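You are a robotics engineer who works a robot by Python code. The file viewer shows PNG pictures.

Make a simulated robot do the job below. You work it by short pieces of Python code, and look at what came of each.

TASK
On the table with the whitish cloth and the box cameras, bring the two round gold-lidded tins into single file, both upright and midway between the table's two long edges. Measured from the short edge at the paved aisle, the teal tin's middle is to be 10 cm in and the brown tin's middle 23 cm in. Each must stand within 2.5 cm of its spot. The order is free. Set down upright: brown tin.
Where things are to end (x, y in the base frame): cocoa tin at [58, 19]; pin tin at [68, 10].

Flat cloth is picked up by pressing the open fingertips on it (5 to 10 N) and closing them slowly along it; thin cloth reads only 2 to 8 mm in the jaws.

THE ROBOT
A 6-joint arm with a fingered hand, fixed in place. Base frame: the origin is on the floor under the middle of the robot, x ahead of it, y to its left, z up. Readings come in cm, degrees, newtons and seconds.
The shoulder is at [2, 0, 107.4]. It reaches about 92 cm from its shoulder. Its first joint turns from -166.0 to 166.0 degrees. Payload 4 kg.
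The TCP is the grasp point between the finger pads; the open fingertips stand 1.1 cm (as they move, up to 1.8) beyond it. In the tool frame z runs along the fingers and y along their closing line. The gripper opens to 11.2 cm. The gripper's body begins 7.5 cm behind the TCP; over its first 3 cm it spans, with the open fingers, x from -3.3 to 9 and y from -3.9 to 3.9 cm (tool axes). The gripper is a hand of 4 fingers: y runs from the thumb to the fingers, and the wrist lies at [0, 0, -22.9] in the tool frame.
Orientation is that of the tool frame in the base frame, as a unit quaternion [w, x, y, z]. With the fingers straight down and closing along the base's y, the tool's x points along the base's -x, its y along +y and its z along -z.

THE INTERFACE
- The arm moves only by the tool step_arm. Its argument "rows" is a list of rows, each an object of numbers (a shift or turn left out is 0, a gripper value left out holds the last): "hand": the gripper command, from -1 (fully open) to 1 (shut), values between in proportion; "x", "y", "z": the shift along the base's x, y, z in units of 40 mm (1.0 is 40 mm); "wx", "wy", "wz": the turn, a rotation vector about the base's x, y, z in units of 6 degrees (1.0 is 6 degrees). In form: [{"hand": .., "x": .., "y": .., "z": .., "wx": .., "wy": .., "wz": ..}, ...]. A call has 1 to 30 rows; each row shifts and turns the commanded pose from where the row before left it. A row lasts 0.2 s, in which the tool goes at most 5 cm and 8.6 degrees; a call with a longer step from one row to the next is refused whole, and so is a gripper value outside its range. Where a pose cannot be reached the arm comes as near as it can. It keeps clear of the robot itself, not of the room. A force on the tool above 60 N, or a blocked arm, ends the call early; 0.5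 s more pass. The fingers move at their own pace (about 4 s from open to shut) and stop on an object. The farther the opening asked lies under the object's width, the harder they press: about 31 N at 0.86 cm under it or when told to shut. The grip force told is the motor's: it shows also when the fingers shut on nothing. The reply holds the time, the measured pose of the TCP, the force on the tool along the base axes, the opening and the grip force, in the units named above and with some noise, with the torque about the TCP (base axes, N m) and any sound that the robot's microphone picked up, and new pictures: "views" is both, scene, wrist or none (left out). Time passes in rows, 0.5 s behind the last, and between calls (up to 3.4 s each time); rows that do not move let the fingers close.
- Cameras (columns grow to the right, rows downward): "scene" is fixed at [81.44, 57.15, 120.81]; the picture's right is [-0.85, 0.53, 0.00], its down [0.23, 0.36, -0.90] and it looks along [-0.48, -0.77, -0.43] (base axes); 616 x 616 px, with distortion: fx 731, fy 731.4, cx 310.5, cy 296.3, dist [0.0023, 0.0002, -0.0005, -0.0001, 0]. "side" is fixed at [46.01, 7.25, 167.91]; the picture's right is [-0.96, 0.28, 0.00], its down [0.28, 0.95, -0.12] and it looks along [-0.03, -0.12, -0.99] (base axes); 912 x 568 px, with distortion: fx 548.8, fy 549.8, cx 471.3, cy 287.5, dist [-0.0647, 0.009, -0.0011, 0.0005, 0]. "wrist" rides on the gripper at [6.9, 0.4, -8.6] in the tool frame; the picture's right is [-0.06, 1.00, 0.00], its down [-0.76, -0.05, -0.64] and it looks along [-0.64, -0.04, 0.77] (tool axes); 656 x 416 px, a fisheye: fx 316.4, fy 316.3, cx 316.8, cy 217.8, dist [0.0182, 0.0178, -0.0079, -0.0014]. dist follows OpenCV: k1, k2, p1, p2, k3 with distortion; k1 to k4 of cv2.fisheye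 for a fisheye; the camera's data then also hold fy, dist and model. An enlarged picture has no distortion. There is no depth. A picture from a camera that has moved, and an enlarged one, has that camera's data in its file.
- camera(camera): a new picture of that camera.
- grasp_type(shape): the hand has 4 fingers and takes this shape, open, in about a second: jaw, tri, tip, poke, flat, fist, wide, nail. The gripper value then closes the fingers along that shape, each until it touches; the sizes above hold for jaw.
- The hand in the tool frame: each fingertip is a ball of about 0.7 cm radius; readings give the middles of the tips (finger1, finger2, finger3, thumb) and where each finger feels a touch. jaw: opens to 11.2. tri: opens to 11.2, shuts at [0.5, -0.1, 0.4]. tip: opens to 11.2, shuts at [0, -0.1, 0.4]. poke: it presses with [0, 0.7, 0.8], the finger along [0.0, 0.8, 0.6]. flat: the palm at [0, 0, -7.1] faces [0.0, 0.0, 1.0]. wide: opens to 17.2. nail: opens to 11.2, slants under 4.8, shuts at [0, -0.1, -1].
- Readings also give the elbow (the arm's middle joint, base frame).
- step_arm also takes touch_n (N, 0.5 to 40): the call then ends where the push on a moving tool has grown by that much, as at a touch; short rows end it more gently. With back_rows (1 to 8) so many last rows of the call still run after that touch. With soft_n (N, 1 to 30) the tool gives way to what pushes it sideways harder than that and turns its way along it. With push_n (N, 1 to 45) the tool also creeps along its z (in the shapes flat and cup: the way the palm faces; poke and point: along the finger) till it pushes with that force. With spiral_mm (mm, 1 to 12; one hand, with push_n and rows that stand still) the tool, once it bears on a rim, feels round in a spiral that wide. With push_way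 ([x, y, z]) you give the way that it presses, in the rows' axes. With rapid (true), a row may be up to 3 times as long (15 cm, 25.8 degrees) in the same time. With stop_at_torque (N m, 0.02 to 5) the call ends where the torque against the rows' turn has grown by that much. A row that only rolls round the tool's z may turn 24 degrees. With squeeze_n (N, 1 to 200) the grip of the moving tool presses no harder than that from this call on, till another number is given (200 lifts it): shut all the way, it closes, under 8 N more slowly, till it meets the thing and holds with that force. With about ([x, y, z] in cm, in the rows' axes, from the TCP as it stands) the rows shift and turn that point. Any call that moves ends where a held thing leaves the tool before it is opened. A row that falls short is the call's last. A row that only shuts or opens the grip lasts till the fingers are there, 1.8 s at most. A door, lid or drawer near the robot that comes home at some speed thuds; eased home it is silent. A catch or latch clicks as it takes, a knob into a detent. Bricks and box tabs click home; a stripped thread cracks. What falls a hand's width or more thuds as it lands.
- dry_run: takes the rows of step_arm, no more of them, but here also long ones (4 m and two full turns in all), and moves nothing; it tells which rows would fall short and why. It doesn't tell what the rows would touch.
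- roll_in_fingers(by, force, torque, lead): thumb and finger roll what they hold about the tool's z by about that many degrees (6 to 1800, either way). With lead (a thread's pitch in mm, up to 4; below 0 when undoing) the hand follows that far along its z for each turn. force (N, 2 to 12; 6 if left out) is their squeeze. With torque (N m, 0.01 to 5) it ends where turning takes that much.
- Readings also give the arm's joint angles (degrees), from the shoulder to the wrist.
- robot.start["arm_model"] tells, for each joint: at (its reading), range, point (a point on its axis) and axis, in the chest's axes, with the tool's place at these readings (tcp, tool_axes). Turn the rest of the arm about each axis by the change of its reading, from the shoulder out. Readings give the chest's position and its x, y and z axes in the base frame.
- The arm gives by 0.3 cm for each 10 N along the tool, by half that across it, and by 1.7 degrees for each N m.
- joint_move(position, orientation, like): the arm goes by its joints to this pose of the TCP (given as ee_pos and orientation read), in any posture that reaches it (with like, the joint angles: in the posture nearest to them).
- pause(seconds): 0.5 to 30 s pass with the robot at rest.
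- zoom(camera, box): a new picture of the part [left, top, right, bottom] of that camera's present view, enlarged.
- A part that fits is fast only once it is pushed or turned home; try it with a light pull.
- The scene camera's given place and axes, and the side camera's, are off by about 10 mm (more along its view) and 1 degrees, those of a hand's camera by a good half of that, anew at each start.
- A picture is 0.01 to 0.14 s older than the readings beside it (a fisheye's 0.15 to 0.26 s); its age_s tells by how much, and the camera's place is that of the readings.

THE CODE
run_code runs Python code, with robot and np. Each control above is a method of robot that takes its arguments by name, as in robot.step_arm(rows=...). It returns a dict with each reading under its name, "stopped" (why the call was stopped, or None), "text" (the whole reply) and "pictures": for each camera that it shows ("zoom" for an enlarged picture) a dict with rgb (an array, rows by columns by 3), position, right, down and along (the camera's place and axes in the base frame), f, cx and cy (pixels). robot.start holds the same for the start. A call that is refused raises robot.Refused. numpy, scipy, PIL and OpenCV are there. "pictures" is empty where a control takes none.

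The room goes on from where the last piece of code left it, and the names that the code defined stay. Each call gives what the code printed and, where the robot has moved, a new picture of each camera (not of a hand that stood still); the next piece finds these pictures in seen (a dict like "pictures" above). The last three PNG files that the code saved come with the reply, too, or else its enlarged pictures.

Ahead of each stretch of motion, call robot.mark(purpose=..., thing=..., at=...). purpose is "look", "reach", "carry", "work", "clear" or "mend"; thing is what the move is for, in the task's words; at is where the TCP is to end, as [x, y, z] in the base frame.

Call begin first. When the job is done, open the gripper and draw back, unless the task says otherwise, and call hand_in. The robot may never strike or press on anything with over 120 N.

Request:
begin()

```text
The code runs in /workdir/runs/start0.
clock: 0.0
ee_pos: [34.57, -26.78, 103.35]
orientation: [0.0, 0.0, 1.0, 0.0]
contact_force: [0.7, 0.8, 0.7]
wrist_torque: [-0.04, 0.01, -0.01]
opening: 11.2
grip_force: 0.0
shape: jaw
fingertips: [[1.89, 6.18, 0.54], [0.0, 6.18, 0.5], [-1.91, 6.21, 0.49], [0.06, -6.37, 0.25]]
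joint angles: [39.4, 19.9, 0.0, 110.0, 0.0, 50.1, -129.3]
elbow: [14.95, -10.52, 142.82]
chest position: [-0.02, -0.01, 107.44]
chest axes: [[1.0, 0.0, 0.0], [0.0, 1.0, 0.0], [0.0, 0.0, 1.0]]
at 0 s; pictures: scene, wrist, side
```

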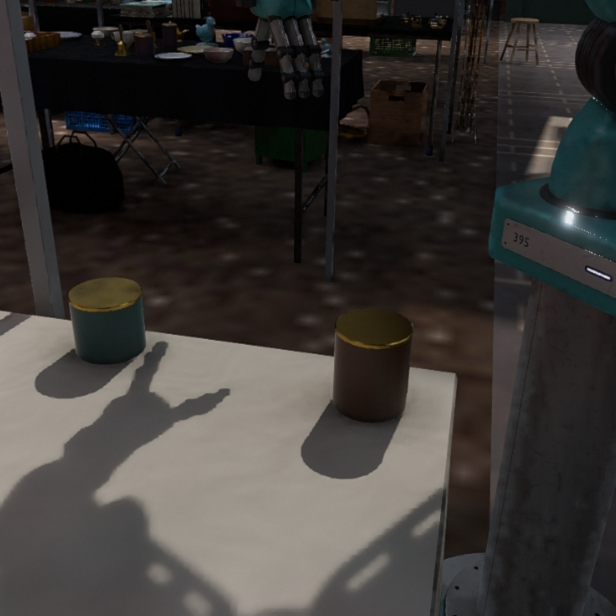

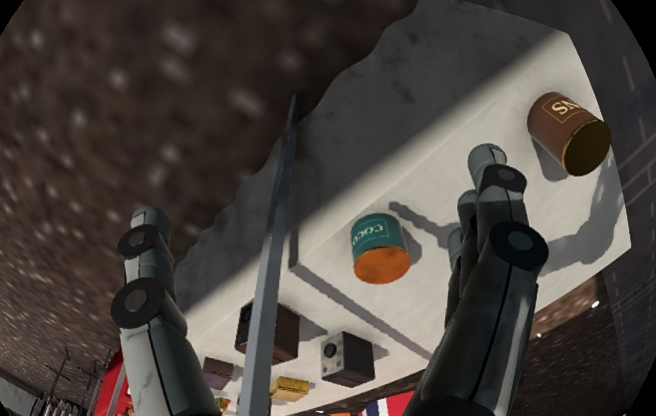

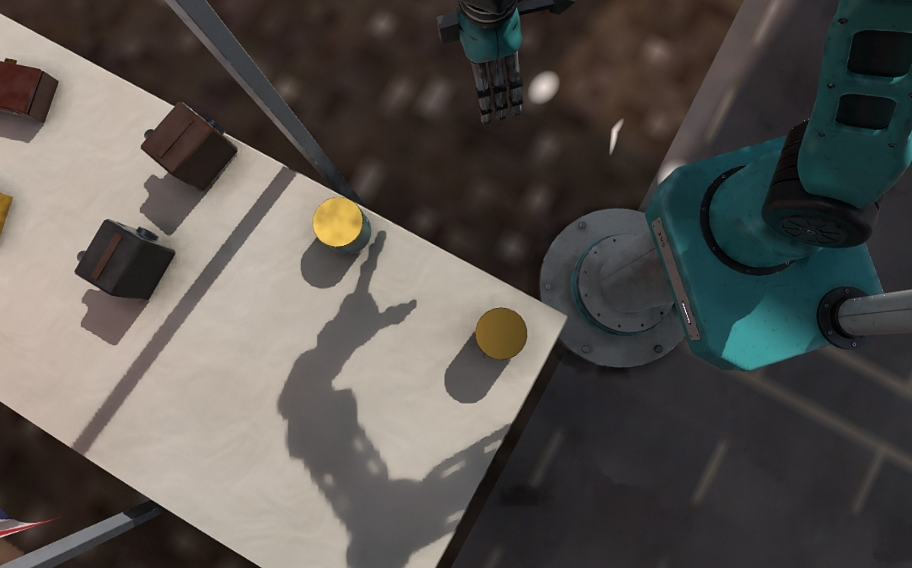

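```python
print(robot.start.keys())
print(robot.start['arm_model'])
for k,v in robot.start['pictures'].items():
    print(k,{a:b for a,b in v.items() if a!='rgb'})
z1=robot.zoom(camera='scene',box=[40,250,180,390])
z2=robot.zoom(camera='scene',box=[300,290,450,440])
z3=robot.zoom(camera='wrist',box=[500,70,640,210])
print(z1['text'])
```

```text
dict_keys(['stopped', 'text', 'clock', 'ee_pos', 'orientation', 'contact_force', 'wrist_torque', 'opening', 'grip_force', 'shape', 'fingertips', 'joint angles', 'elbow', 'chest position', 'chest axes', 'pictures', 'arm_model'])
{'at': [39.37, 19.89, 0.0, 109.99, -0.01, 50.1, -129.34], 'range': [[-164.0, 164.0], [-84.0, 118.0], [0.0, 0.0], [2.0, 147.0], [-84.0, 84.0], [-115.0, 115.0], [-172.0, 172.0]], 'point': [[2.0, 0.0, -16.47], [2.0, 0.0, 0.0], [5.06, -2.52, 10.96], [14.93, -10.61, 35.26], [30.06, -23.02, 23.77], [34.66, -26.8, 18.79], [34.66, -26.8, 11.79]], 'axis': [[0.0, 0.0, -1.0], [0.6344, 0.773, 0.0], [0.0, 0.0, 0.0], [0.6344, 0.773, 0.0], [-0.4956, 0.4067, -0.7674], [0.6343, 0.7731, 0.0001], [0.0003, -0.0002, -1.0]], 'slides': [False, False, False, False, False, False, False], 'tcp': [34.67, -26.81, -4.08], 'tool_axes': [[-1.0, 0.0005, -0.0003], [0.0005, 1.0, -0.0002], [0.0003, -0.0002, -1.0]]}
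scene {'position': array([ 81.44,  57.15, 120.81]), 'right': array([-0.8478,  0.5303,  0.    ]), 'down': array([ 0.2275,  0.3637, -0.9033]), 'along': array([-0.479 , -0.7658, -0.4291]), 'f': 731.0, 'cx': 310.5, 'cy': 296.3, 'fy': 731.4, 'dist': array([ 0.0023,  0.0002, -0.0005, -0.0001,  0.    ]), 'model': 'radial', 'age_s': 0.113}
wrist {'position': array([ 27.64, -26.3 , 111.93]), 'right': array([6.360e-02, 9.979e-01, 6.000e-04]), 'down': array([ 0.7654, -0.0492,  0.6417]), 'along': array([ 0.6404, -0.0403, -0.7669]), 'f': 316.4, 'cx': 316.8, 'cy': 217.8, 'fy': 316.3, 'dist': array([ 0.0182,  0.0178, -0.0079, -0.0014]), 'model': 'fisheye', 'age_s': 0.23}
side {'position': array([ 46.01,   7.25, 167.91]), 'right': array([-0.9592,  0.2826,  0.    ]), 'down': array([ 0.2805,  0.9521, -0.122 ]), 'along': array([-0.0345, -0.117 , -0.9925]), 'f': 548.8, 'cx': 471.3, 'cy': 287.5, 'fy': 549.8, 'dist': array([-0.0647,  0.009 , -0.0011,  0.0005,  0.    ]), 'model': 'radial', 'age_s': 0.127}
4.40 times; it has an f, cx and cy of its own
at 0 s; pictures: 002_zoom.png, 003_zoom.png, 004_zoom.png
```

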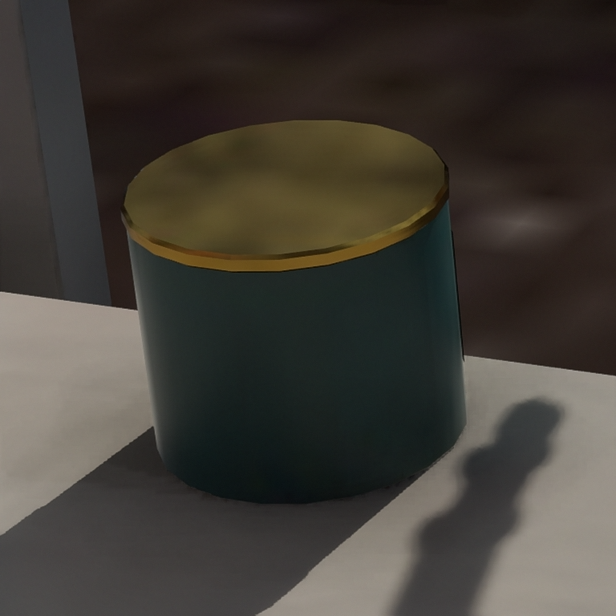

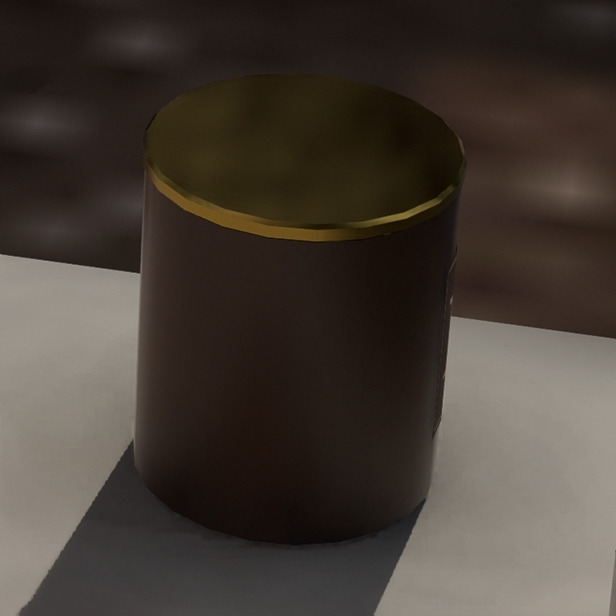

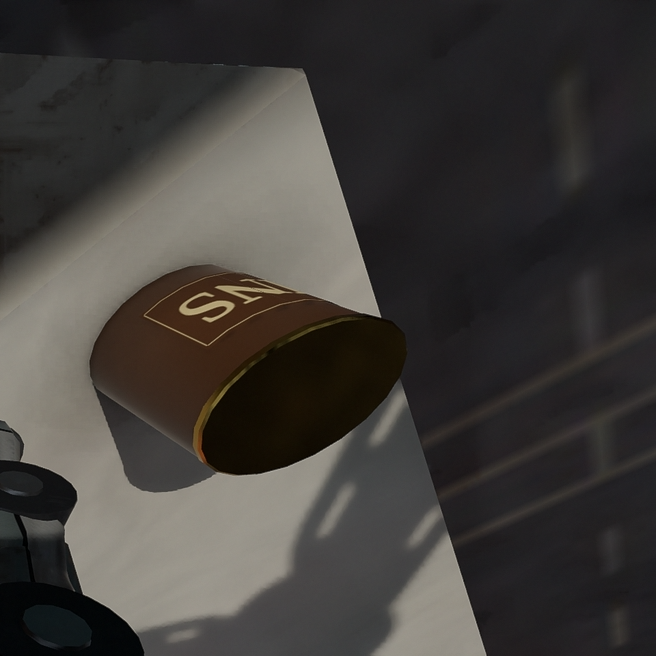

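```python
import cv2
from PIL import Image, ImageDraw
from scipy.optimize import least_squares
from scipy.spatial.transform import Rotation as Rot
def ray(c,u,v):
    K=np.array([[c['f'],0,c['cx']],[0,c.get('fy',c['f']),c['cy']],[0,0,1.]])
    p=np.array([[[u,v]]],float)
    if c.get('model')=='fisheye': q=cv2.fisheye.undistortPoints(p,K,np.array(c['dist'],float))[0,0]
    elif c.get('dist') is not None: q=cv2.undistortPoints(p,K,np.array(c['dist'],float))[0,0]
    else: q=[(u-K[0,2])/K[0,0],(v-K[1,2])/K[1,1]]
    d=q[0]*np.array(c['right'])+q[1]*np.array(c['down'])+np.array(c['along'])
    return np.array(c['position'],float),d/np.linalg.norm(d)
def proj(c,P):
    P=np.atleast_2d(P)-np.array(c['position'])
    X=P@np.array([c['right'],c['down'],c['along']]).T
    K=np.array([[c['f'],0,c['cx']],[0,c.get('fy',c['f']),c['cy']],[0,0,1.]])
    if c.get('model')=='fisheye': return cv2.fisheye.projectPoints(X[None].astype(float),np.zeros(3),np.zeros(3),K,np.array(c['dist'],float))[0][0]
    d=c.get('dist'); d=np.zeros(5) if d is None else np.array(d,float)
    return cv2.projectPoints(X.astype(float),np.zeros(3),np.zeros(3),K,d)[0][:,0]
def onz(c,u,v,z):
    o,d=ray(c,u,v); return o+d*(z-o[2])/d[2]
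def tri(rs):
    A=sum(np.eye(3)-np.outer(d,d) for o,d in rs); b=sum((np.eye(3)-np.outer(d,d))@o for o,d in rs)
    p=np.linalg.solve(A,b); return p.round(2),[round(float(np.linalg.norm(np.cross(p-o,d))),2) for o,d in rs]
P0=robot.start['pictures']; sc,wr,sd=P0['scene'],P0['wrist'],P0['side']
print('teal',tri([ray(sc,105.5,292.5),ray(sd,337.5,221.5),ray(wr,382,265)]))
print('teal',tri([ray(sc,105.5,292.5),ray(sd,337.5,221.5)]))
print('brown',tri([ray(sc,374,326.5),ray(sd,501,333),ray(wr,588,147)]))
print('brown',tri([ray(sc,374,326.5),ray(sd,501,333)]))
print('corner',tri([ray(sc,456,373),ray(sd,567,316),ray(wr,568,33)]))
print('corner',tri([ray(sc,456,373),ray(sd,567,316)]))
z4=robot.zoom(camera='side',box=[280,160,400,280])
z5=robot.zoom(camera='side',box=[450,270,590,410])
z6=robot.zoom(camera='wrist',box=[250,160,450,360])
```

```text
teal (array([ 60.47, -19.28,  84.35]), [1.14, 0.79, 0.73])
teal (array([ 60.73, -18.43,  85.49]), [0.71, 0.71])
brown (array([40.94,  4.86, 85.74]), [0.38, 0.54, 0.44])
brown (array([41.08,  5.23, 86.36]), [0.27, 0.27])
corner (array([29.13,  5.16, 76.7 ]), [0.25, 0.49, 0.41])
corner (array([29.18,  5.43, 77.14]), [0.27, 0.27])
at 0 s; pictures: 005_zoom.png, 006_zoom.png, 007_zoom.png
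```

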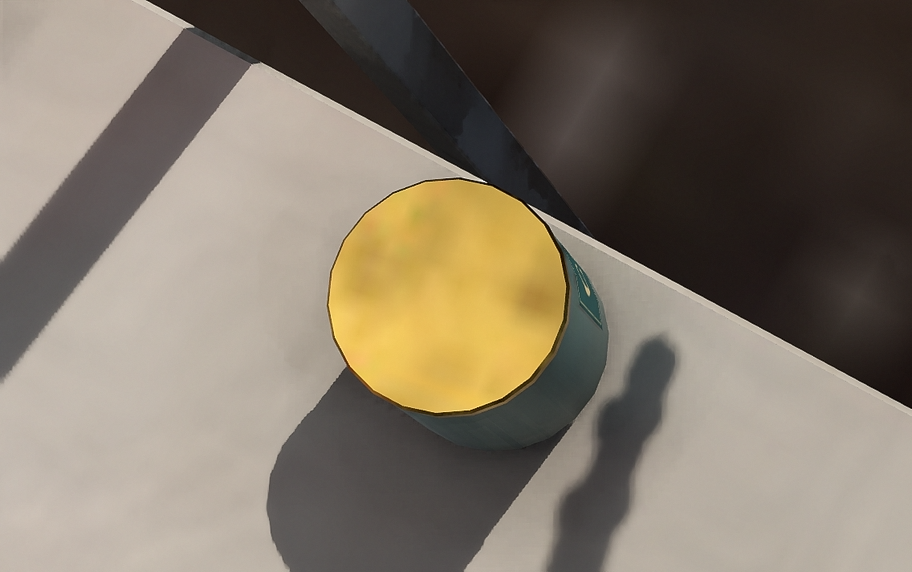

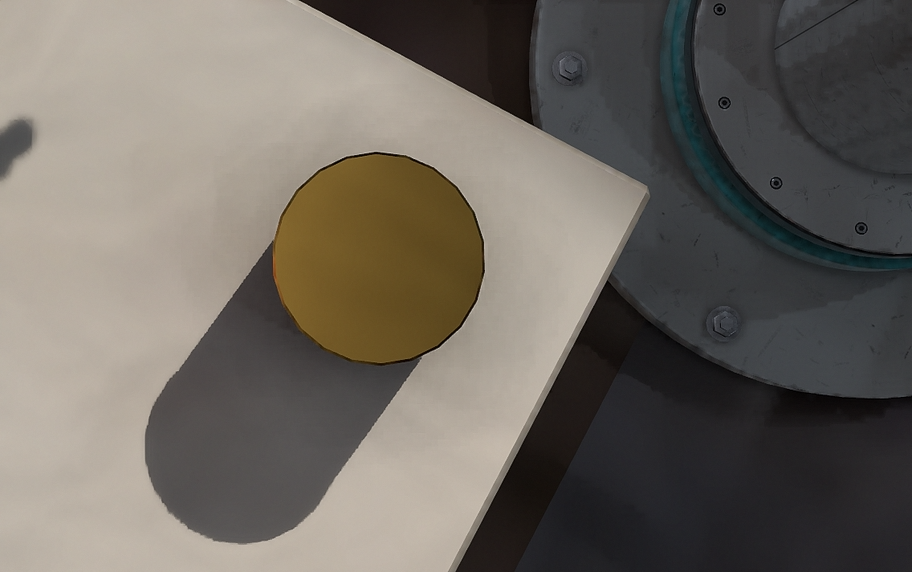

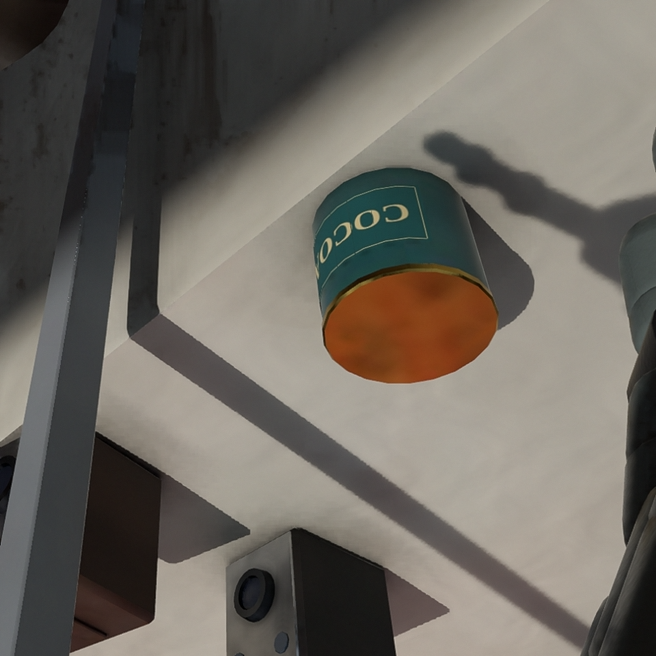

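```python
z7=robot.zoom(camera='side',box=[450,40,546,136])
z8=robot.zoom(camera='scene',box=[230,0,340,110])
z9=robot.zoom(camera='side',box=[520,190,720,380])
def Rq(q): return Rot.from_quat([q[1],q[2],q[3],q[0]]).as_matrix()
s=robot.start
tips=np.array(s['fingertips'])@Rq(s['orientation']).T+np.array(s['ee_pos'])
print(tips)
for n,z in (('a',z7),('b',z8),('c',z9)):
    c=z['pictures']['zoom']; im=Image.fromarray(np.clip((c['rgb']/255.)**0.6*255,0,255).astype(np.uint8)); d=ImageDraw.Draw(im)
    pts=proj(c,tips if n!='c' else np.array([[0,0,0.],[0,0,2]])); print(pts)
    for u,v in pts: d.ellipse([u-3,v-3,u+3,v+3],outline='red')
    im.save(n+'.png')
```

```text
[[ 32.68 -20.6  102.81]
 [ 34.57 -20.6  102.85]
 [ 36.48 -20.57 102.86]
 [ 34.51 -33.15 103.1 ]]
[[528.53455093 412.52541123]
 [444.10646836 435.48779338]
 [358.89441626 460.66599826]
 [281.25511663 -97.71541618]]
[[455.57392959 613.27870305]
 [382.50265325 620.5154866 ]
 [307.83285467 629.63722973]
 [116.61983635 521.9379659 ]]
[[414.36639187 299.22099695]
 [419.18531268 296.91849248]]
at 0 s; pictures: a.png, b.png, c.png
```

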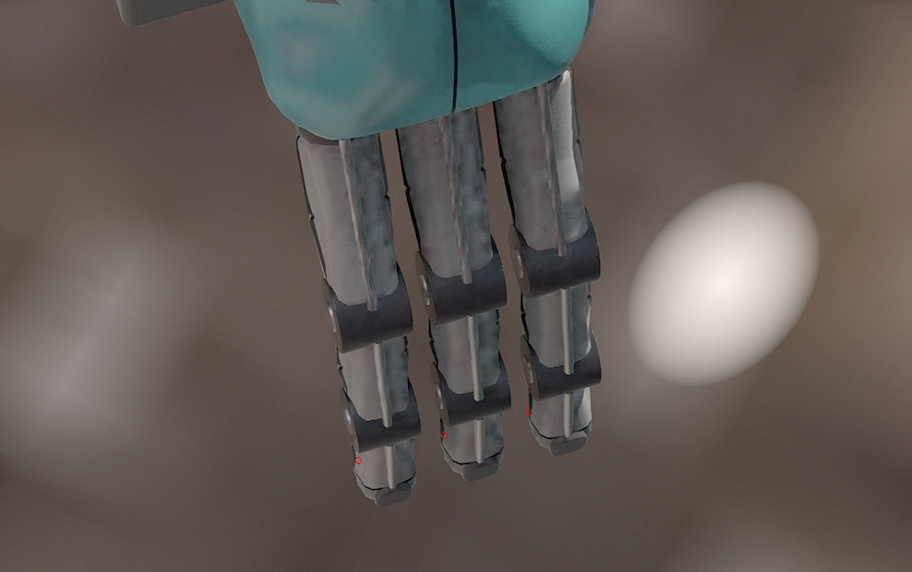

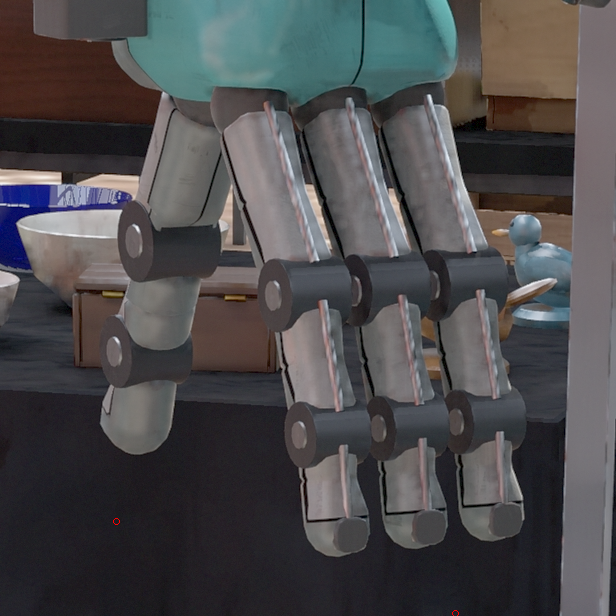

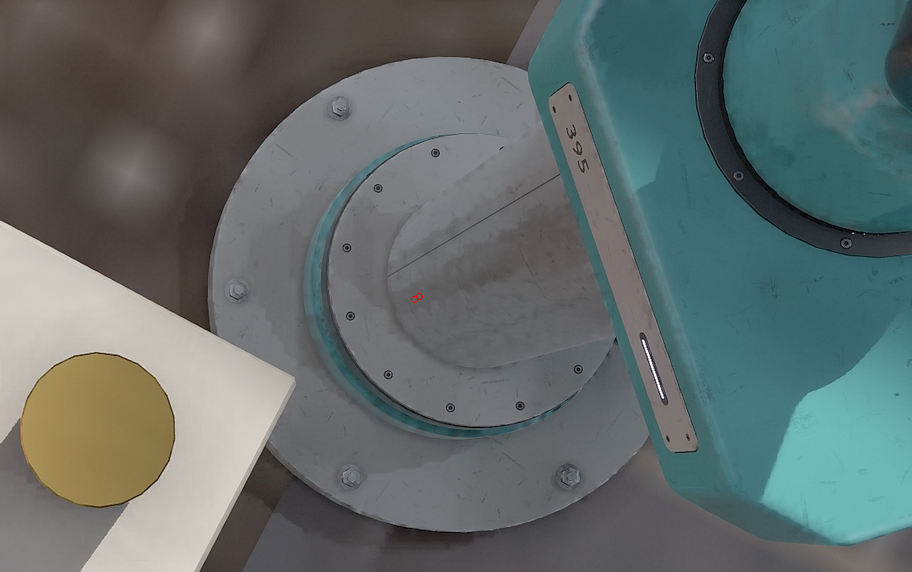

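```python
Z=lambda z:z['pictures']['zoom']
def corr(c,p):
    R=Rot.from_rotvec(np.radians(p[3:6])).as_matrix(); d=dict(c)
    d['position']=np.array(c['position'])+p[:3]
    for k in('right','down','along'): d[k]=R@np.array(c[k])
    return d
th=np.linspace(0,2*np.pi,721)
def circ(x,y,z,r): return np.c_[x+r*np.cos(th),y+r*np.sin(th),np.full_like(th,z)]
def dcurve(C,pts):
    out=[]
    for p in pts:
        p=np.array(p,float); i=np.argmin(((C[:-1]-p)**2).sum(1)); t=C[i+1]-C[i-1 if i else -2]; t/=np.linalg.norm(t)
        out.append(t[0]*(p-C[i])[1]-t[1]*(p-C[i])[0])
    return np.array(out)
def unpack(x): return dict(sc=x[0:6],sd=x[6:12],wr=x[12:18],zt=x[18],teal=x[19:23],brown=x[23:27],corner=x[27:29],ang=x[29])
def res(x):
    u=unpack(x); r=[]
    r+=list(u['sc'][:3]/0.8)+list(u['sc'][3:]/0.7)+list(u['sd'][:3]/0.8)+list(u['sd'][3:]/0.7)+list(u['wr'][:3]/0.4)+list(u['wr'][3:]/0.4)
    S=lambda z:corr(Z(z),u['sc']); D=lambda z:corr(Z(z),u['sd']); W=lambda z:corr(Z(z),u['wr'])
    r+=list((proj(S(z8),tips)-[[490,509],[414,517],[337,525],[136,425]]).ravel()/6)
    r+=list((proj(D(z7),tips[:3])-[[560,418],[472,443],[385,468]]).ravel()/8)
    r+=list((proj(D(z9),[[0,0,2.]])-[[447,295]]).ravel()/6)
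    tx,ty,th_,tr=u['teal']; bx,by,bh,br=u['brown']; zt=u['zt']
    T=circ(tx,ty,zt+th_-0.15,tr); Tb=circ(tx,ty,zt,tr-0.07); B=circ(bx,by,zt+bh-0.15,br); Bb=circ(bx,by,zt,br-0.07)
    r+=list(dcurve(proj(S(z1),T),[(121,212),(450,180),(310,123),(260,257),(380,236)])/3)
    r+=list(dcurve(proj(S(z1),Tb),[(290,503),(200,491),(420,468)])/3)
    r+=list(dcurve(proj(S(z2),B),[(143,150),(467,163),(295,76),(315,229)])/3)
    r+=list(dcurve(proj(S(z2),Bb),[(290,544),(165,505),(400,521)])/3)
    r+=list(dcurve(proj(D(z4),T),[(328,300),(570,290),(455,178),(443,416)])/2)
    r+=list(dcurve(proj(D(z4),Tb),[(510,449),(590,396)])/3)
    r+=list(dcurve(proj(D(z5),B),[(273,258),(485,258),(379,152),(379,365)])/2)
    r+=list(dcurve(proj(W(z6),T),[(322,338),(499,318),(410,383),(410,268)])/2)
    r+=list(dcurve(proj(W(z6),Tb),[(390,168),(340,181)])/3)
    r+=list(dcurve(proj(W(z3),B),[(197,445),(406,345),(240,475),(330,438),(300,331),(360,315)])/3)
    r+=list(dcurve(proj(W(z3),Bb),[(90,368),(130,301),(190,266)])/3)
    C=np.array([*u['corner'],zt]); a=np.radians(u['ang']); L=np.array([np.cos(a),np.sin(a),0]); Sh=np.array([-np.sin(a),np.cos(a),0])
    r+=list((proj(D(z5),C)-[[648,187]]).ravel()/5)
    r+=list((proj(W(z3),C)-[[303,69]]).ravel()/6)
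    r+=list((proj(corr(sc,u['sc']),C)-[[456,373]]).ravel()/2)
    def dl(c,dirv,pts,s):
        o=[]
        for p in pts:
            q=onz(c,*p,zt)-C; o.append(np.cross(dirv,q)[2]/s)
        return o
    r+=dl(D(z4),L,[(140,0),(911,408)],0.2)+dl(D(z5),L,[(300,0)],0.2)+dl(S(z1),L,[(0,292),(615,375)],0.3)+dl(S(z2),L,[(0,254),(615,338)],0.3)
    r+=dl(corr(sd,u['sd']),Sh,[(438,567)],0.3)
    return np.array(r)
x0=np.r_[np.zeros(18),76,60.5,-19,7,3.8,41,5,9,3.8,29,5,-44]
f=least_squares(res,x0,diff_step=None,x_scale=1.0); u=unpack(f.x)
print({k:np.round(v,2) for k,v in u.items()}); print(np.round(f.fun,1))
print(np.sqrt(np.diag(np.linalg.inv(f.jac.T@f.jac))).round(2))
SD=corr(sd,u['sd']); SC=corr(sc,u['sc']); WR=corr(wr,u['wr'])
C=np.array([*u['corner'],u['zt']]); a=np.radians(u['ang']); L=np.array([np.cos(a),np.sin(a),0]); Sh=np.array([-np.sin(a),np.cos(a),0])
for p in [(0,403),(76,452),(160,505),(261,567)]:
    q=onz(SD,*p,u['zt'])-C; print(q@L,q@Sh)
for g in [(58,19),(68,10)]:
    q=np.array([*g,u['zt']])-C; print('goal',q@L,q@Sh)
```

```text
{'sc': array([-0.23, -0.53, -3.3 , -1.58, -1.52, -0.11]), 'sd': array([ 0.14,  0.24, -0.36, -0.91, -1.08, -0.98]), 'wr': array([ 0.77, -0.27,  0.11, -1.82, -0.3 ,  0.45]), 'zt': np.float64(74.64), 'teal': array([ 61.86, -20.04,   9.28,   3.91]), 'brown': array([42.33,  4.31,  9.41,  3.9 ]), 'corner': array([30.28,  4.54]), 'ang': np.float64(-46.95)}
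[ -0.3  -0.7  -4.1  -2.3  -2.2  -0.2   0.2   0.3  -0.5  -1.3  -1.5  -1.4
   1.9  -0.7   0.3  -4.5  -0.7   1.1  -2.2  -0.7  -1.9  -0.6  -1.7  -0.2
  -1.    2.3   2.    0.4   2.5   0.4   2.8   0.7   1.5   1.1   4.6   1.2
   3.9  -1.2   0.3 -17.    3.7 -10.7   0.2   1.    0.6   1.3  -3.9   0.6
  -5.3  -1.2   5.6   3.4   1.4  -4.5  -4.4   1.    0.6  -0.6   2.5   2.9
  -0.3  -2.3   4.3  -6.9  -3.7  -0.7   1.5   0.8  -1.   -0.6   0.3  -0.2
  -1.7  -0.2   0.4  -0.6   0.6   0.2   2.7  -1.    6.2   2.9   1.9 -11.4
  -6.4  -2.4   1.9   4.4]
[0.56 0.53 0.42 0.23 0.24 0.3  0.36 0.4  0.43 0.26 0.23 0.31 0.22 0.25
 0.21 0.28 0.27 0.3  0.24 0.19 0.2  0.09 0.03 0.16 0.19 0.1  0.04 0.2
 0.23 0.36]
79.62240270061982 63.3220974142494
62.25175044107901 62.73386952350358
44.271958877194166 62.175476240366635
23.951689661439094 61.60991316471932
goal 8.358747545818426 30.12521892047499
goal 21.76195154179537 31.288886674701967
at 0 s; pictures: none, as the robot has not moved
```

```python
best=None
rng=np.random.default_rng(0)
for i in range(8):
    x0=np.r_[0,0,0,0.6,-0.4,0.4,np.zeros(12),75.5+rng.normal()*0.7,61,-19.5,6.5+rng.normal()*0.5,3.8,41.5,4.5,9,3.8,30,5,-45]
    f=least_squares(res,x0,loss='soft_l1')
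    print(round(f.cost,1),end=' ')
    if best is None or f.cost<best.cost: best=f
f=best;u=unpack(f.x)
print({k:np.round(v,2) for k,v in u.items()}); print(np.round(f.fun,1))
SD=corr(sd,u['sd']); SC=corr(sc,u['sc']); WR=corr(wr,u['wr'])
C=np.array([*u['corner'],u['zt']]); a=np.radians(u['ang']); L=np.array([np.cos(a),np.sin(a),0]); Sh=np.array([-np.sin(a),np.cos(a),0])
for p in [(0,403),(76,452),(160,505),(261,567)]:
    q=onz(SD,*p,u['zt'])-C; print(q@L,q@Sh)
for g in [(58,19),(68,10)]:
    q=np.array([*g,u['zt']])-C; print('goal',q@L,q@Sh)
```

```text
10.0 10.0 10.0 10.0 10.0 10.0 10.0 10.0 {'sc': array([ 0.22, -0.67, -2.1 ,  0.72,  0.98,  0.31]), 'sd': array([-0.26, -0.24,  0.15, -0.06, -0.78, -0.17]), 'wr': array([-0.04, -0.14, -0.17, -0.1 , -0.02, -0.05]), 'zt': np.float64(75.74), 'teal': array([ 61.34, -19.39,   7.22,   4.1 ]), 'brown': array([41.59,  5.12,  9.06,  3.95]), 'corner': array([29.58,  5.32]), 'ang': np.float64(-44.82)}
[ 0.3 -0.8 -2.6  1.   1.4  0.4 -0.3 -0.3  0.2 -0.1 -1.1 -0.2 -0.1 -0.4
 -0.4 -0.3 -0.  -0.1 -0.5  0.8 -0.1  0.2  0.1 -0.   1.2 -0.6 -0.4 -0.1
  0.  -0.2  0.2 -0.1 -1.2 -0.2  0.1  0.6 -0.2 -0.3 -0.  -0.1  0.  -0.7
 -0.1  0.   0.3  0.2 -0.1 -0.   0.1 -0.1  0.1 -0.2  0.5 -0.3 -0.7  0.1
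 -0.1  0.2  0.   0.   0.3 -0.1 -0.2 -0.2  0.8  0.2  0.3  0.3 -1.4 -0.2
 -0.3 -0.2 -0.8  0.3  0.4 -0.   0.3  0.4  0.1 -0.4 -0.5 -0.4 -0.4  0.3
  0.3  0.6  0.8  0.8]
80.07872468819126 60.63387558661434
63.07216633324892 60.5716773443237
45.37698550161424 60.55715477922289
25.264322842698327 60.60602323251247
goal 10.51620815826162 29.740430291872332
goal 23.953420978993368 30.40474317776441
at 0 s; pictures: none, as the robot has not moved
```

```python
def line2(c,pts):
    out=[]
    for p in pts:
        o,d=ray(c,*p); out.append((np.r_[o[:2],0],np.r_[d[:2]/np.linalg.norm(d[:2]),0]))
    return out
ls=line2(SD,[(185,0),(300,140),(340,187)])+line2(SC,[(8,50),(47,300)])+line2(WR,[(254,410),(275,250),(292,110)])
for o,d in ls: print(o.round(1),np.degrees(np.arctan2(d[1],d[0])).round(1))
print(tri(ls))
print('pole foot',onz(WR,295,96,0))
print('far pole',[np.degrees(np.arctan2(d[1],d[0])).round(1) for o,d in line2(SD,[(20,562),(150,507)])])
print('box cams',onz(SD,190,145,84),onz(SD,125,260,84))
for n,c in (('a',sc),('b',wr),('c',sd)):
    im=Image.fromarray(np.clip((c['rgb']/255.)**0.55*255,0,255).astype(np.uint8)); im=im.resize((int(im.width*1.5),int(im.height*1.5))); im.save(n+'.png')
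```

```text
[45.7  7.   0. ] -66.5
[45.7  7.   0. ] -66.4
[45.7  7.   0. ] -66.5
[81.7 56.5  0. ] -100.3
[81.7 56.5  0. ] -100.4
[ 27.6 -26.4   0. ] -14.7
[ 27.6 -26.4   0. ] -14.2
[ 27.6 -26.4   0. ] -16.3
(array([ 64.66, -36.41,   0.  ]), [0.01, 0.08, 0.06, 0.09, 0.08, 0.26, 0.55, 0.82])
pole foot [ 63.13064    -36.75566569   0.        ]
far pole [np.float64(8.1), np.float64(8.6)]
box cams [ 81.45022108 -38.71772311  84.        ] [ 96.06143417 -23.20456337  84.        ]
at 0 s; pictures: a.png, b.png, c.png
```

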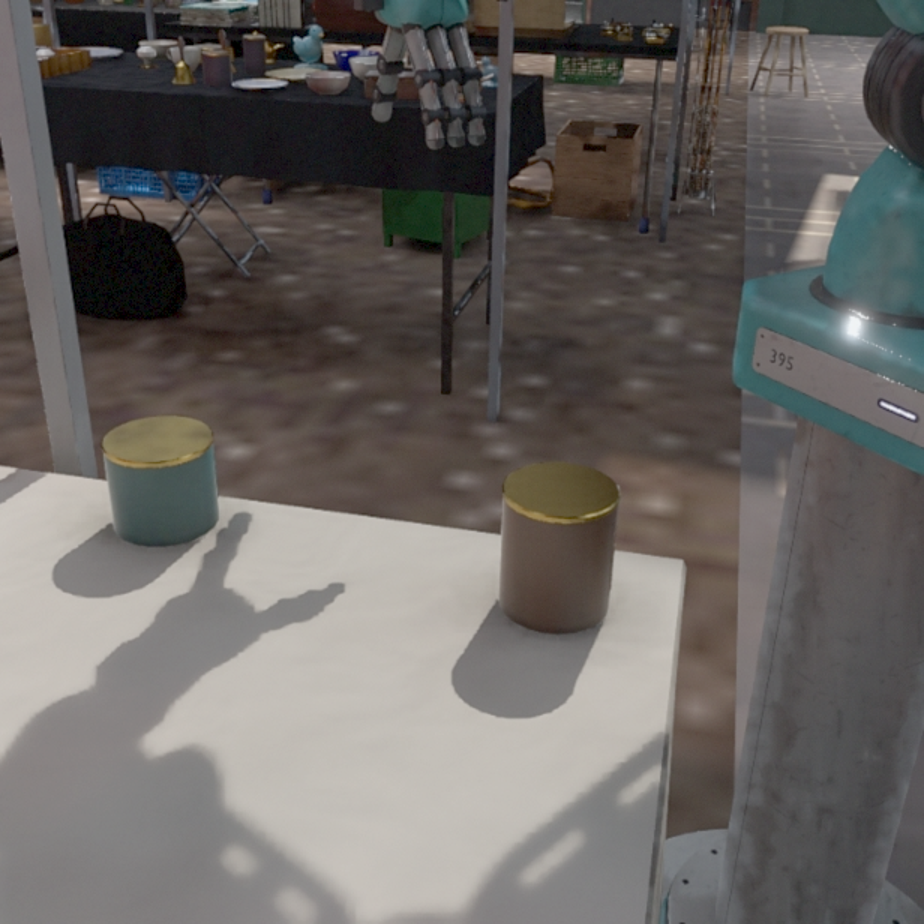

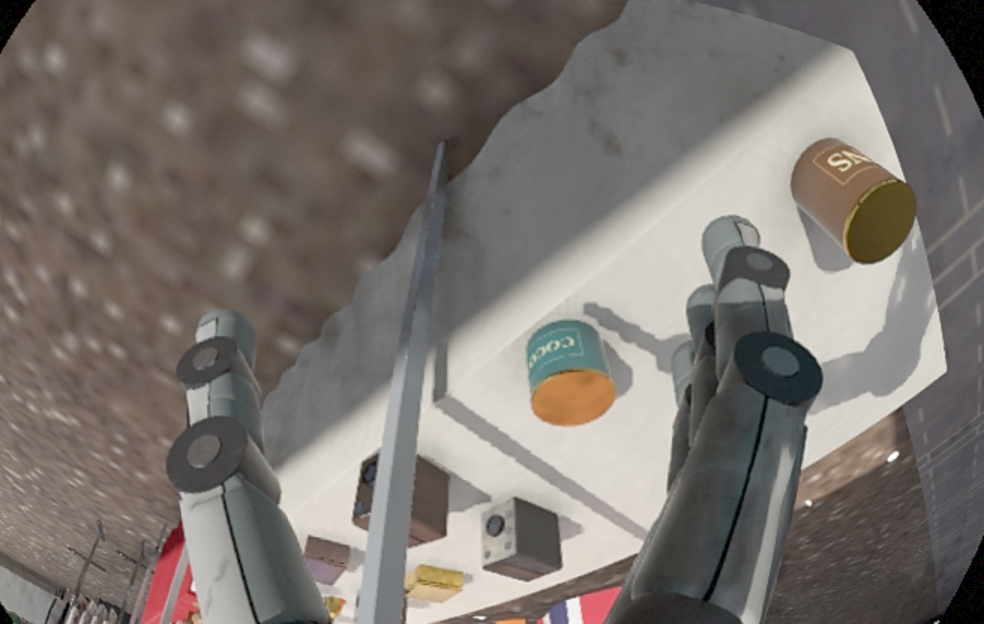

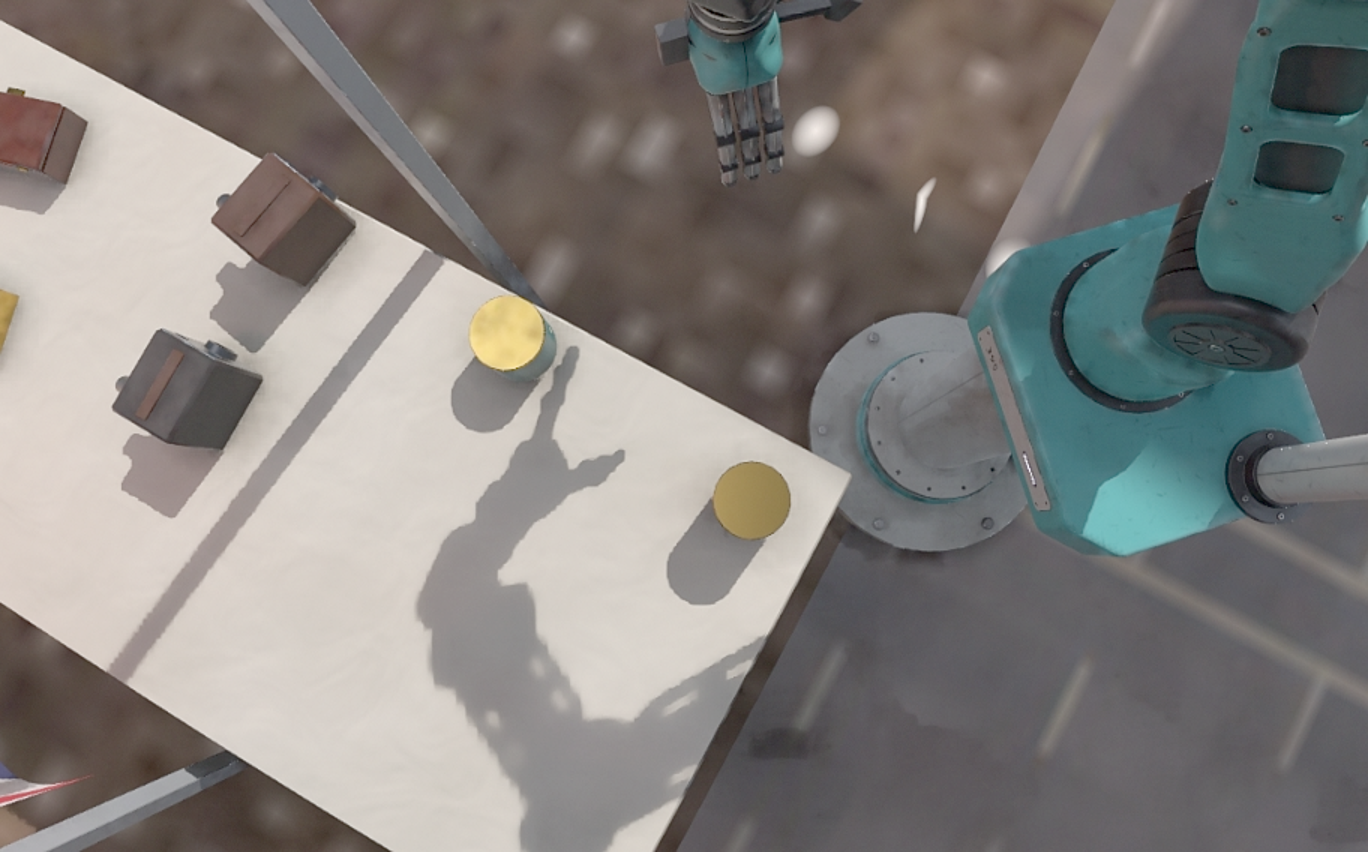

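```python
from scipy.interpolate import BSpline
def path(pts,vmax=4.0,yaw=0,hand=None,n=None):
    pts=np.array(pts,float); k=min(2,len(pts)-1); m=len(pts)
    t=np.r_[np.zeros(k),np.linspace(0,1,m-k+1),np.ones(k)]
    Q=BSpline(t,pts,k)(np.linspace(0,1,600)); s=np.r_[0,np.cumsum(np.linalg.norm(np.diff(Q,axis=0),axis=1))]
    if n is None: n=max(3,int(np.ceil(1.5*s[-1]/vmax)))
    a=np.linspace(0,1,n+1); a=3*a**2-2*a**3
    W=np.c_[[np.interp(a*s[-1],s,Q[:,i]) for i in range(3)]].T
    rows=[]
    for d,da in zip(np.diff(W,axis=0),np.diff(a)):
        r=dict(x=float(d[0]/4),y=float(d[1]/4),z=float(d[2]/4),wz=float(yaw*da/6))
        if hand is not None: r['hand']=hand
        rows.append(r)
    return rows
wp=np.array([robot.start['ee_pos'],[61.3,-19.4,88],[61.3,-19.4,80.2],[61,-17,86],[58.1,19.3,86],[58.1,19.3,80],[58.1,19.3,91],[41.6,5.1,91],[41.6,5.1,82],[42,5,87],[67.6,10.2,87],[67.6,10.2,81.5],[67.6,10.2,92],[50,0,103]])
rows=[dict(x=d[0]/4,y=d[1]/4,z=d[2]/4) for d in np.diff(wp,axis=0)]; rows[6]['wz']=-5
print(robot.dry_run(rows=rows)['text'])
```

```text
every row is in reach
fingertips at the last pose, as now bent (base frame): [[51.6, 6.3, 102.5], [53.2, 5.3, 102.5], [54.8, 4.4, 102.5], [46.9, -5.6, 102.7]]
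at 0 s; pictures: scene, wrist, side
```

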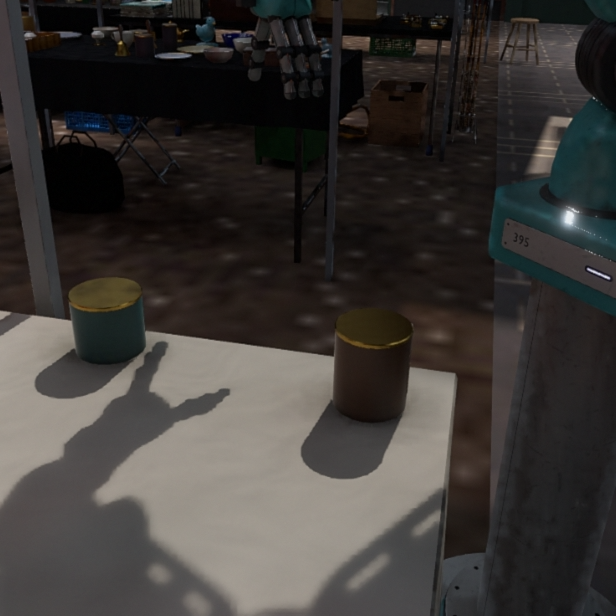

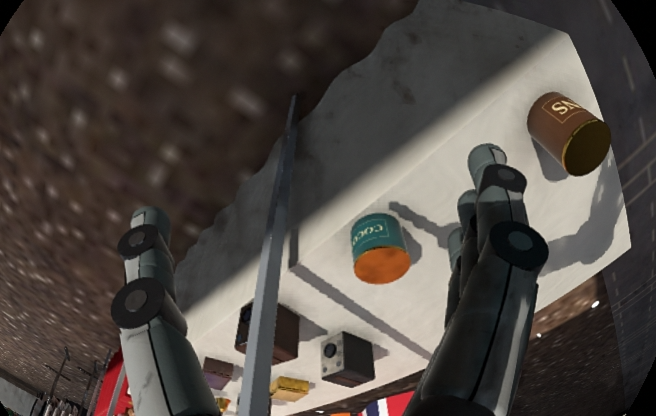

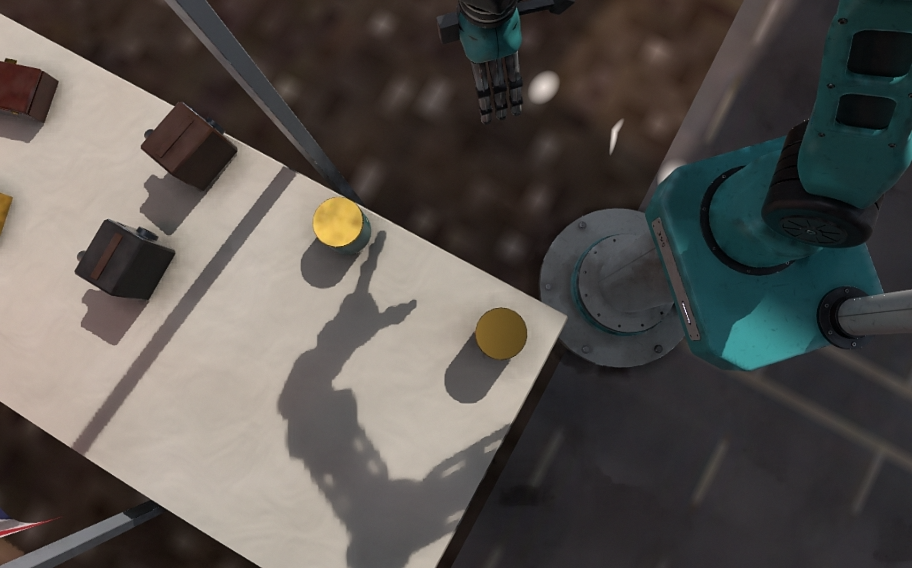

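```python
cur=np.array([34.62,-26.8,103.35])
tg=np.array([61.3,-19.4,87.0])
robot.mark(purpose='reach',thing='teal cocoa tin',at=[61.3,-19.4,80.2])
r=robot.step_arm(rows=path([cur,[60,-19.4,95],tg],hand=-1),views='none'); cur=tg
print(r['text'])
```

```text
clock: 3.0
ee_pos: [61.43, -19.5, 86.89]
orientation: [0.0, 0.0, 1.0, 0.0]
contact_force: [-0.7, 0.1, -0.2]
wrist_torque: [-0.01, -0.01, 0.0]
opening: 11.2
grip_force: 0.1
shape: jaw
fingertips: [[1.89, 6.18, 0.54], [0.0, 6.18, 0.5], [-1.91, 6.21, 0.49], [0.06, -6.37, 0.25]]
joint angles: [18.2, 59.8, 0.0, 64.5, 0.0, 55.8, -108.1]
elbow: [35.68, -10.94, 124.02]
joints allow a turn about the tool's z of: [280.0, -60.0]
chest position: [-0.02, -0.01, 107.44]
chest axes: [[1.0, 0.0, 0.0], [0.0, 1.0, 0.0], [0.0, 0.0, 1.0]]
at 3 s; pictures: scene, wrist, side
```

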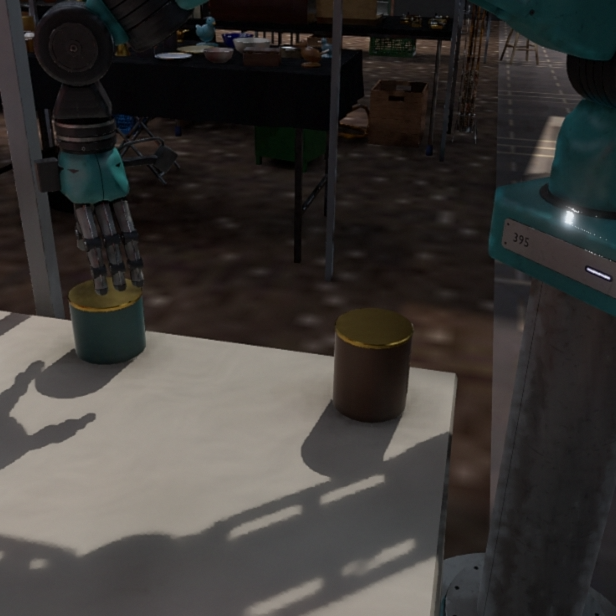

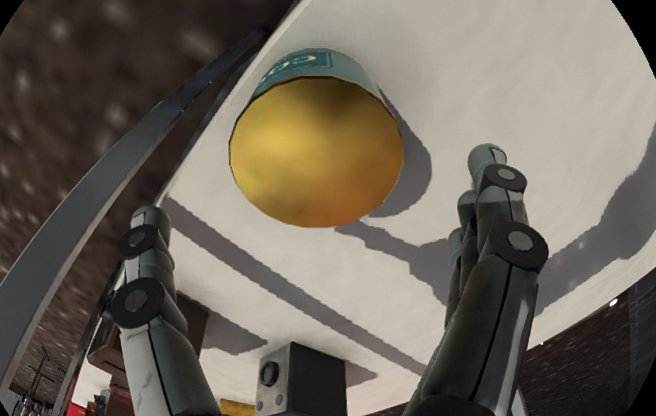

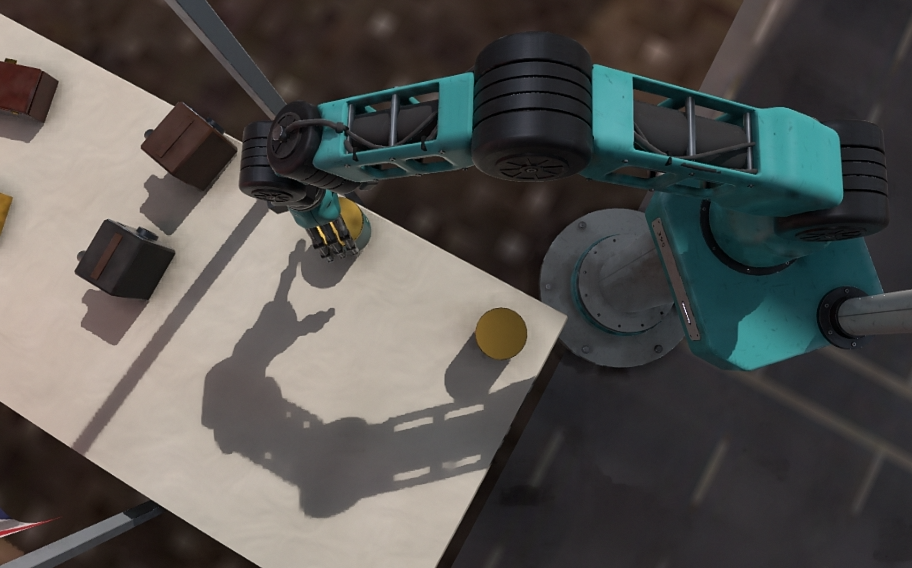

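```python
def fitlid(c,pts,z=None,rad=None,z0=83):
    def g(x):
        zz=z if z is not None else x[2]; rr=rad if rad is not None else x[2]
        return [np.linalg.norm(onz(c,*p,zz)[:2]-x[:2])-rr for p in pts]
    m=np.mean([onz(c,*p,z or z0) for p in pts],0)
    f=least_squares(g,[m[0],m[1],4 if z is not None else z0]); return f.x.round(2),np.abs(f.fun).max().round(2)
w=seen['wrist']; pts=[(229,152),(404,152),(318,76),(318,227)]
print(fitlid(w,pts,z=82.85),fitlid(w,pts,rad=4.1))
```

```text
(array([ 61.72, -19.58,   4.09]), np.float64(0.03)) (array([ 61.73, -19.59,  82.83]), np.float64(0.03))
at 3 s; pictures: none, as the robot has not moved
```

```python
tg=np.array([61.55,-19.48,80.2])
robot.mark(purpose='reach',thing='teal cocoa tin',at=tg.tolist())
r=robot.step_arm(rows=path([cur,tg],vmax=2.2,hand=-1)+[dict(hand=0.0)],squeeze_n=20,views='none'); cur=tg
print(r['text'])
```

```text
clock: 6.2
ee_pos: [61.64, -19.46, 80.19]
orientation: [0.0, 0.0, 1.0, 0.001]
contact_force: [0.8, -0.2, 0.1]
wrist_torque: [0.07, -0.04, 0.0]
opening: 6.74
grip_force: 20.0
shape: jaw
fingertips: [[1.91, 3.94, 0.35], [0.03, 4.16, 0.42], [-1.9, 3.68, 0.41], [0.04, -4.63, 0.3]]
touch: [[1.74, 3.44, 0.42], [0.07, 3.82, 0.42], [-1.7, 3.29, 0.32], [0.06, -4.09, 0.2]]
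joint angles: [18.2, 66.5, 0.0, 63.3, -0.1, 50.2, -108.1]
elbow: [37.24, -11.79, 119.57]
joints allow a turn about the tool's z of: [280.0, -60.0]
chest position: [-0.02, -0.01, 107.44]
chest axes: [[1.0, 0.0, 0.0], [0.0, 1.0, 0.0], [0.0, 0.0, 1.0]]
at 6 s; pictures: scene, wrist, side
```

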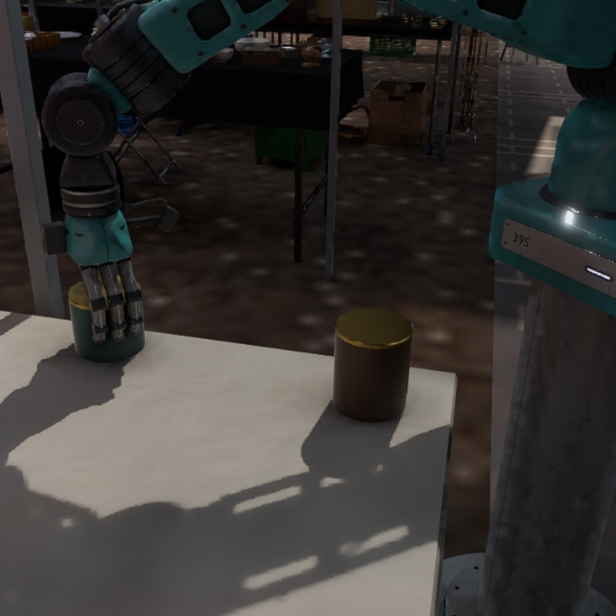

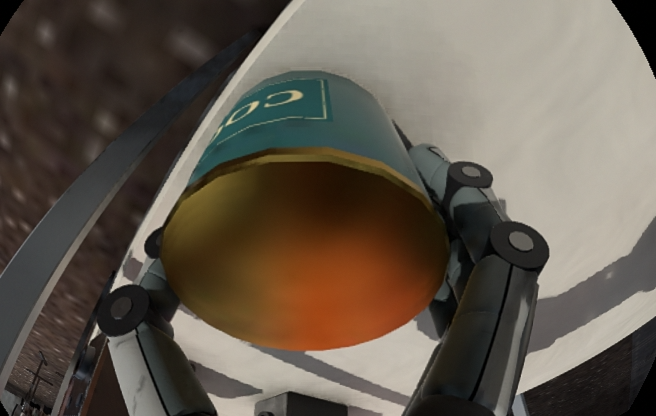

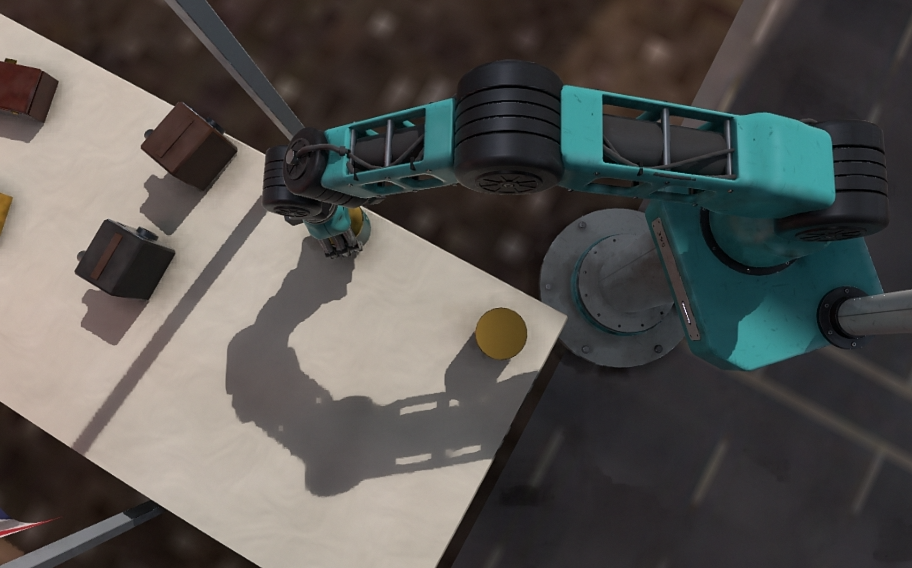

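```python
tg=np.array([58.0,19.5,81.2])
robot.mark(purpose='carry',thing='teal cocoa tin',at=[58.0,19.5,80.2])
r=robot.step_arm(rows=path([cur,cur+[0,0,7],[tg[0],tg[1],87.2],tg],vmax=3.8),views='none'); cur=tg
print(r['text'])
```

```text
clock: 10.0
ee_pos: [58.1, 19.4, 81.22]
orientation: [0.0, 0.0, 1.0, 0.0]
contact_force: [-0.9, -0.1, -2.0]
wrist_torque: [0.01, -0.01, 0.01]
opening: 6.71
grip_force: 19.9
shape: jaw
fingertips: [[1.91, 3.94, 0.35], [0.03, 4.16, 0.42], [-1.9, 3.68, 0.41], [0.04, -4.63, 0.3]]
touch: [[1.77, 3.59, 0.4], [0.08, 3.83, 0.4], [-1.66, 3.38, 0.45], [0.19, -4.13, 0.22]]
joint angles: [-19.1, 60.7, 0.0, 75.3, 0.0, 44.0, -70.9]
elbow: [35.73, 11.74, 123.15]
joints allow a turn about the tool's z of: [240.0, -100.0]
chest position: [-0.02, -0.01, 107.44]
chest axes: [[1.0, 0.0, 0.0], [0.0, 1.0, 0.0], [0.0, 0.0, 1.0]]
at 10 s; pictures: scene, wrist, side
```

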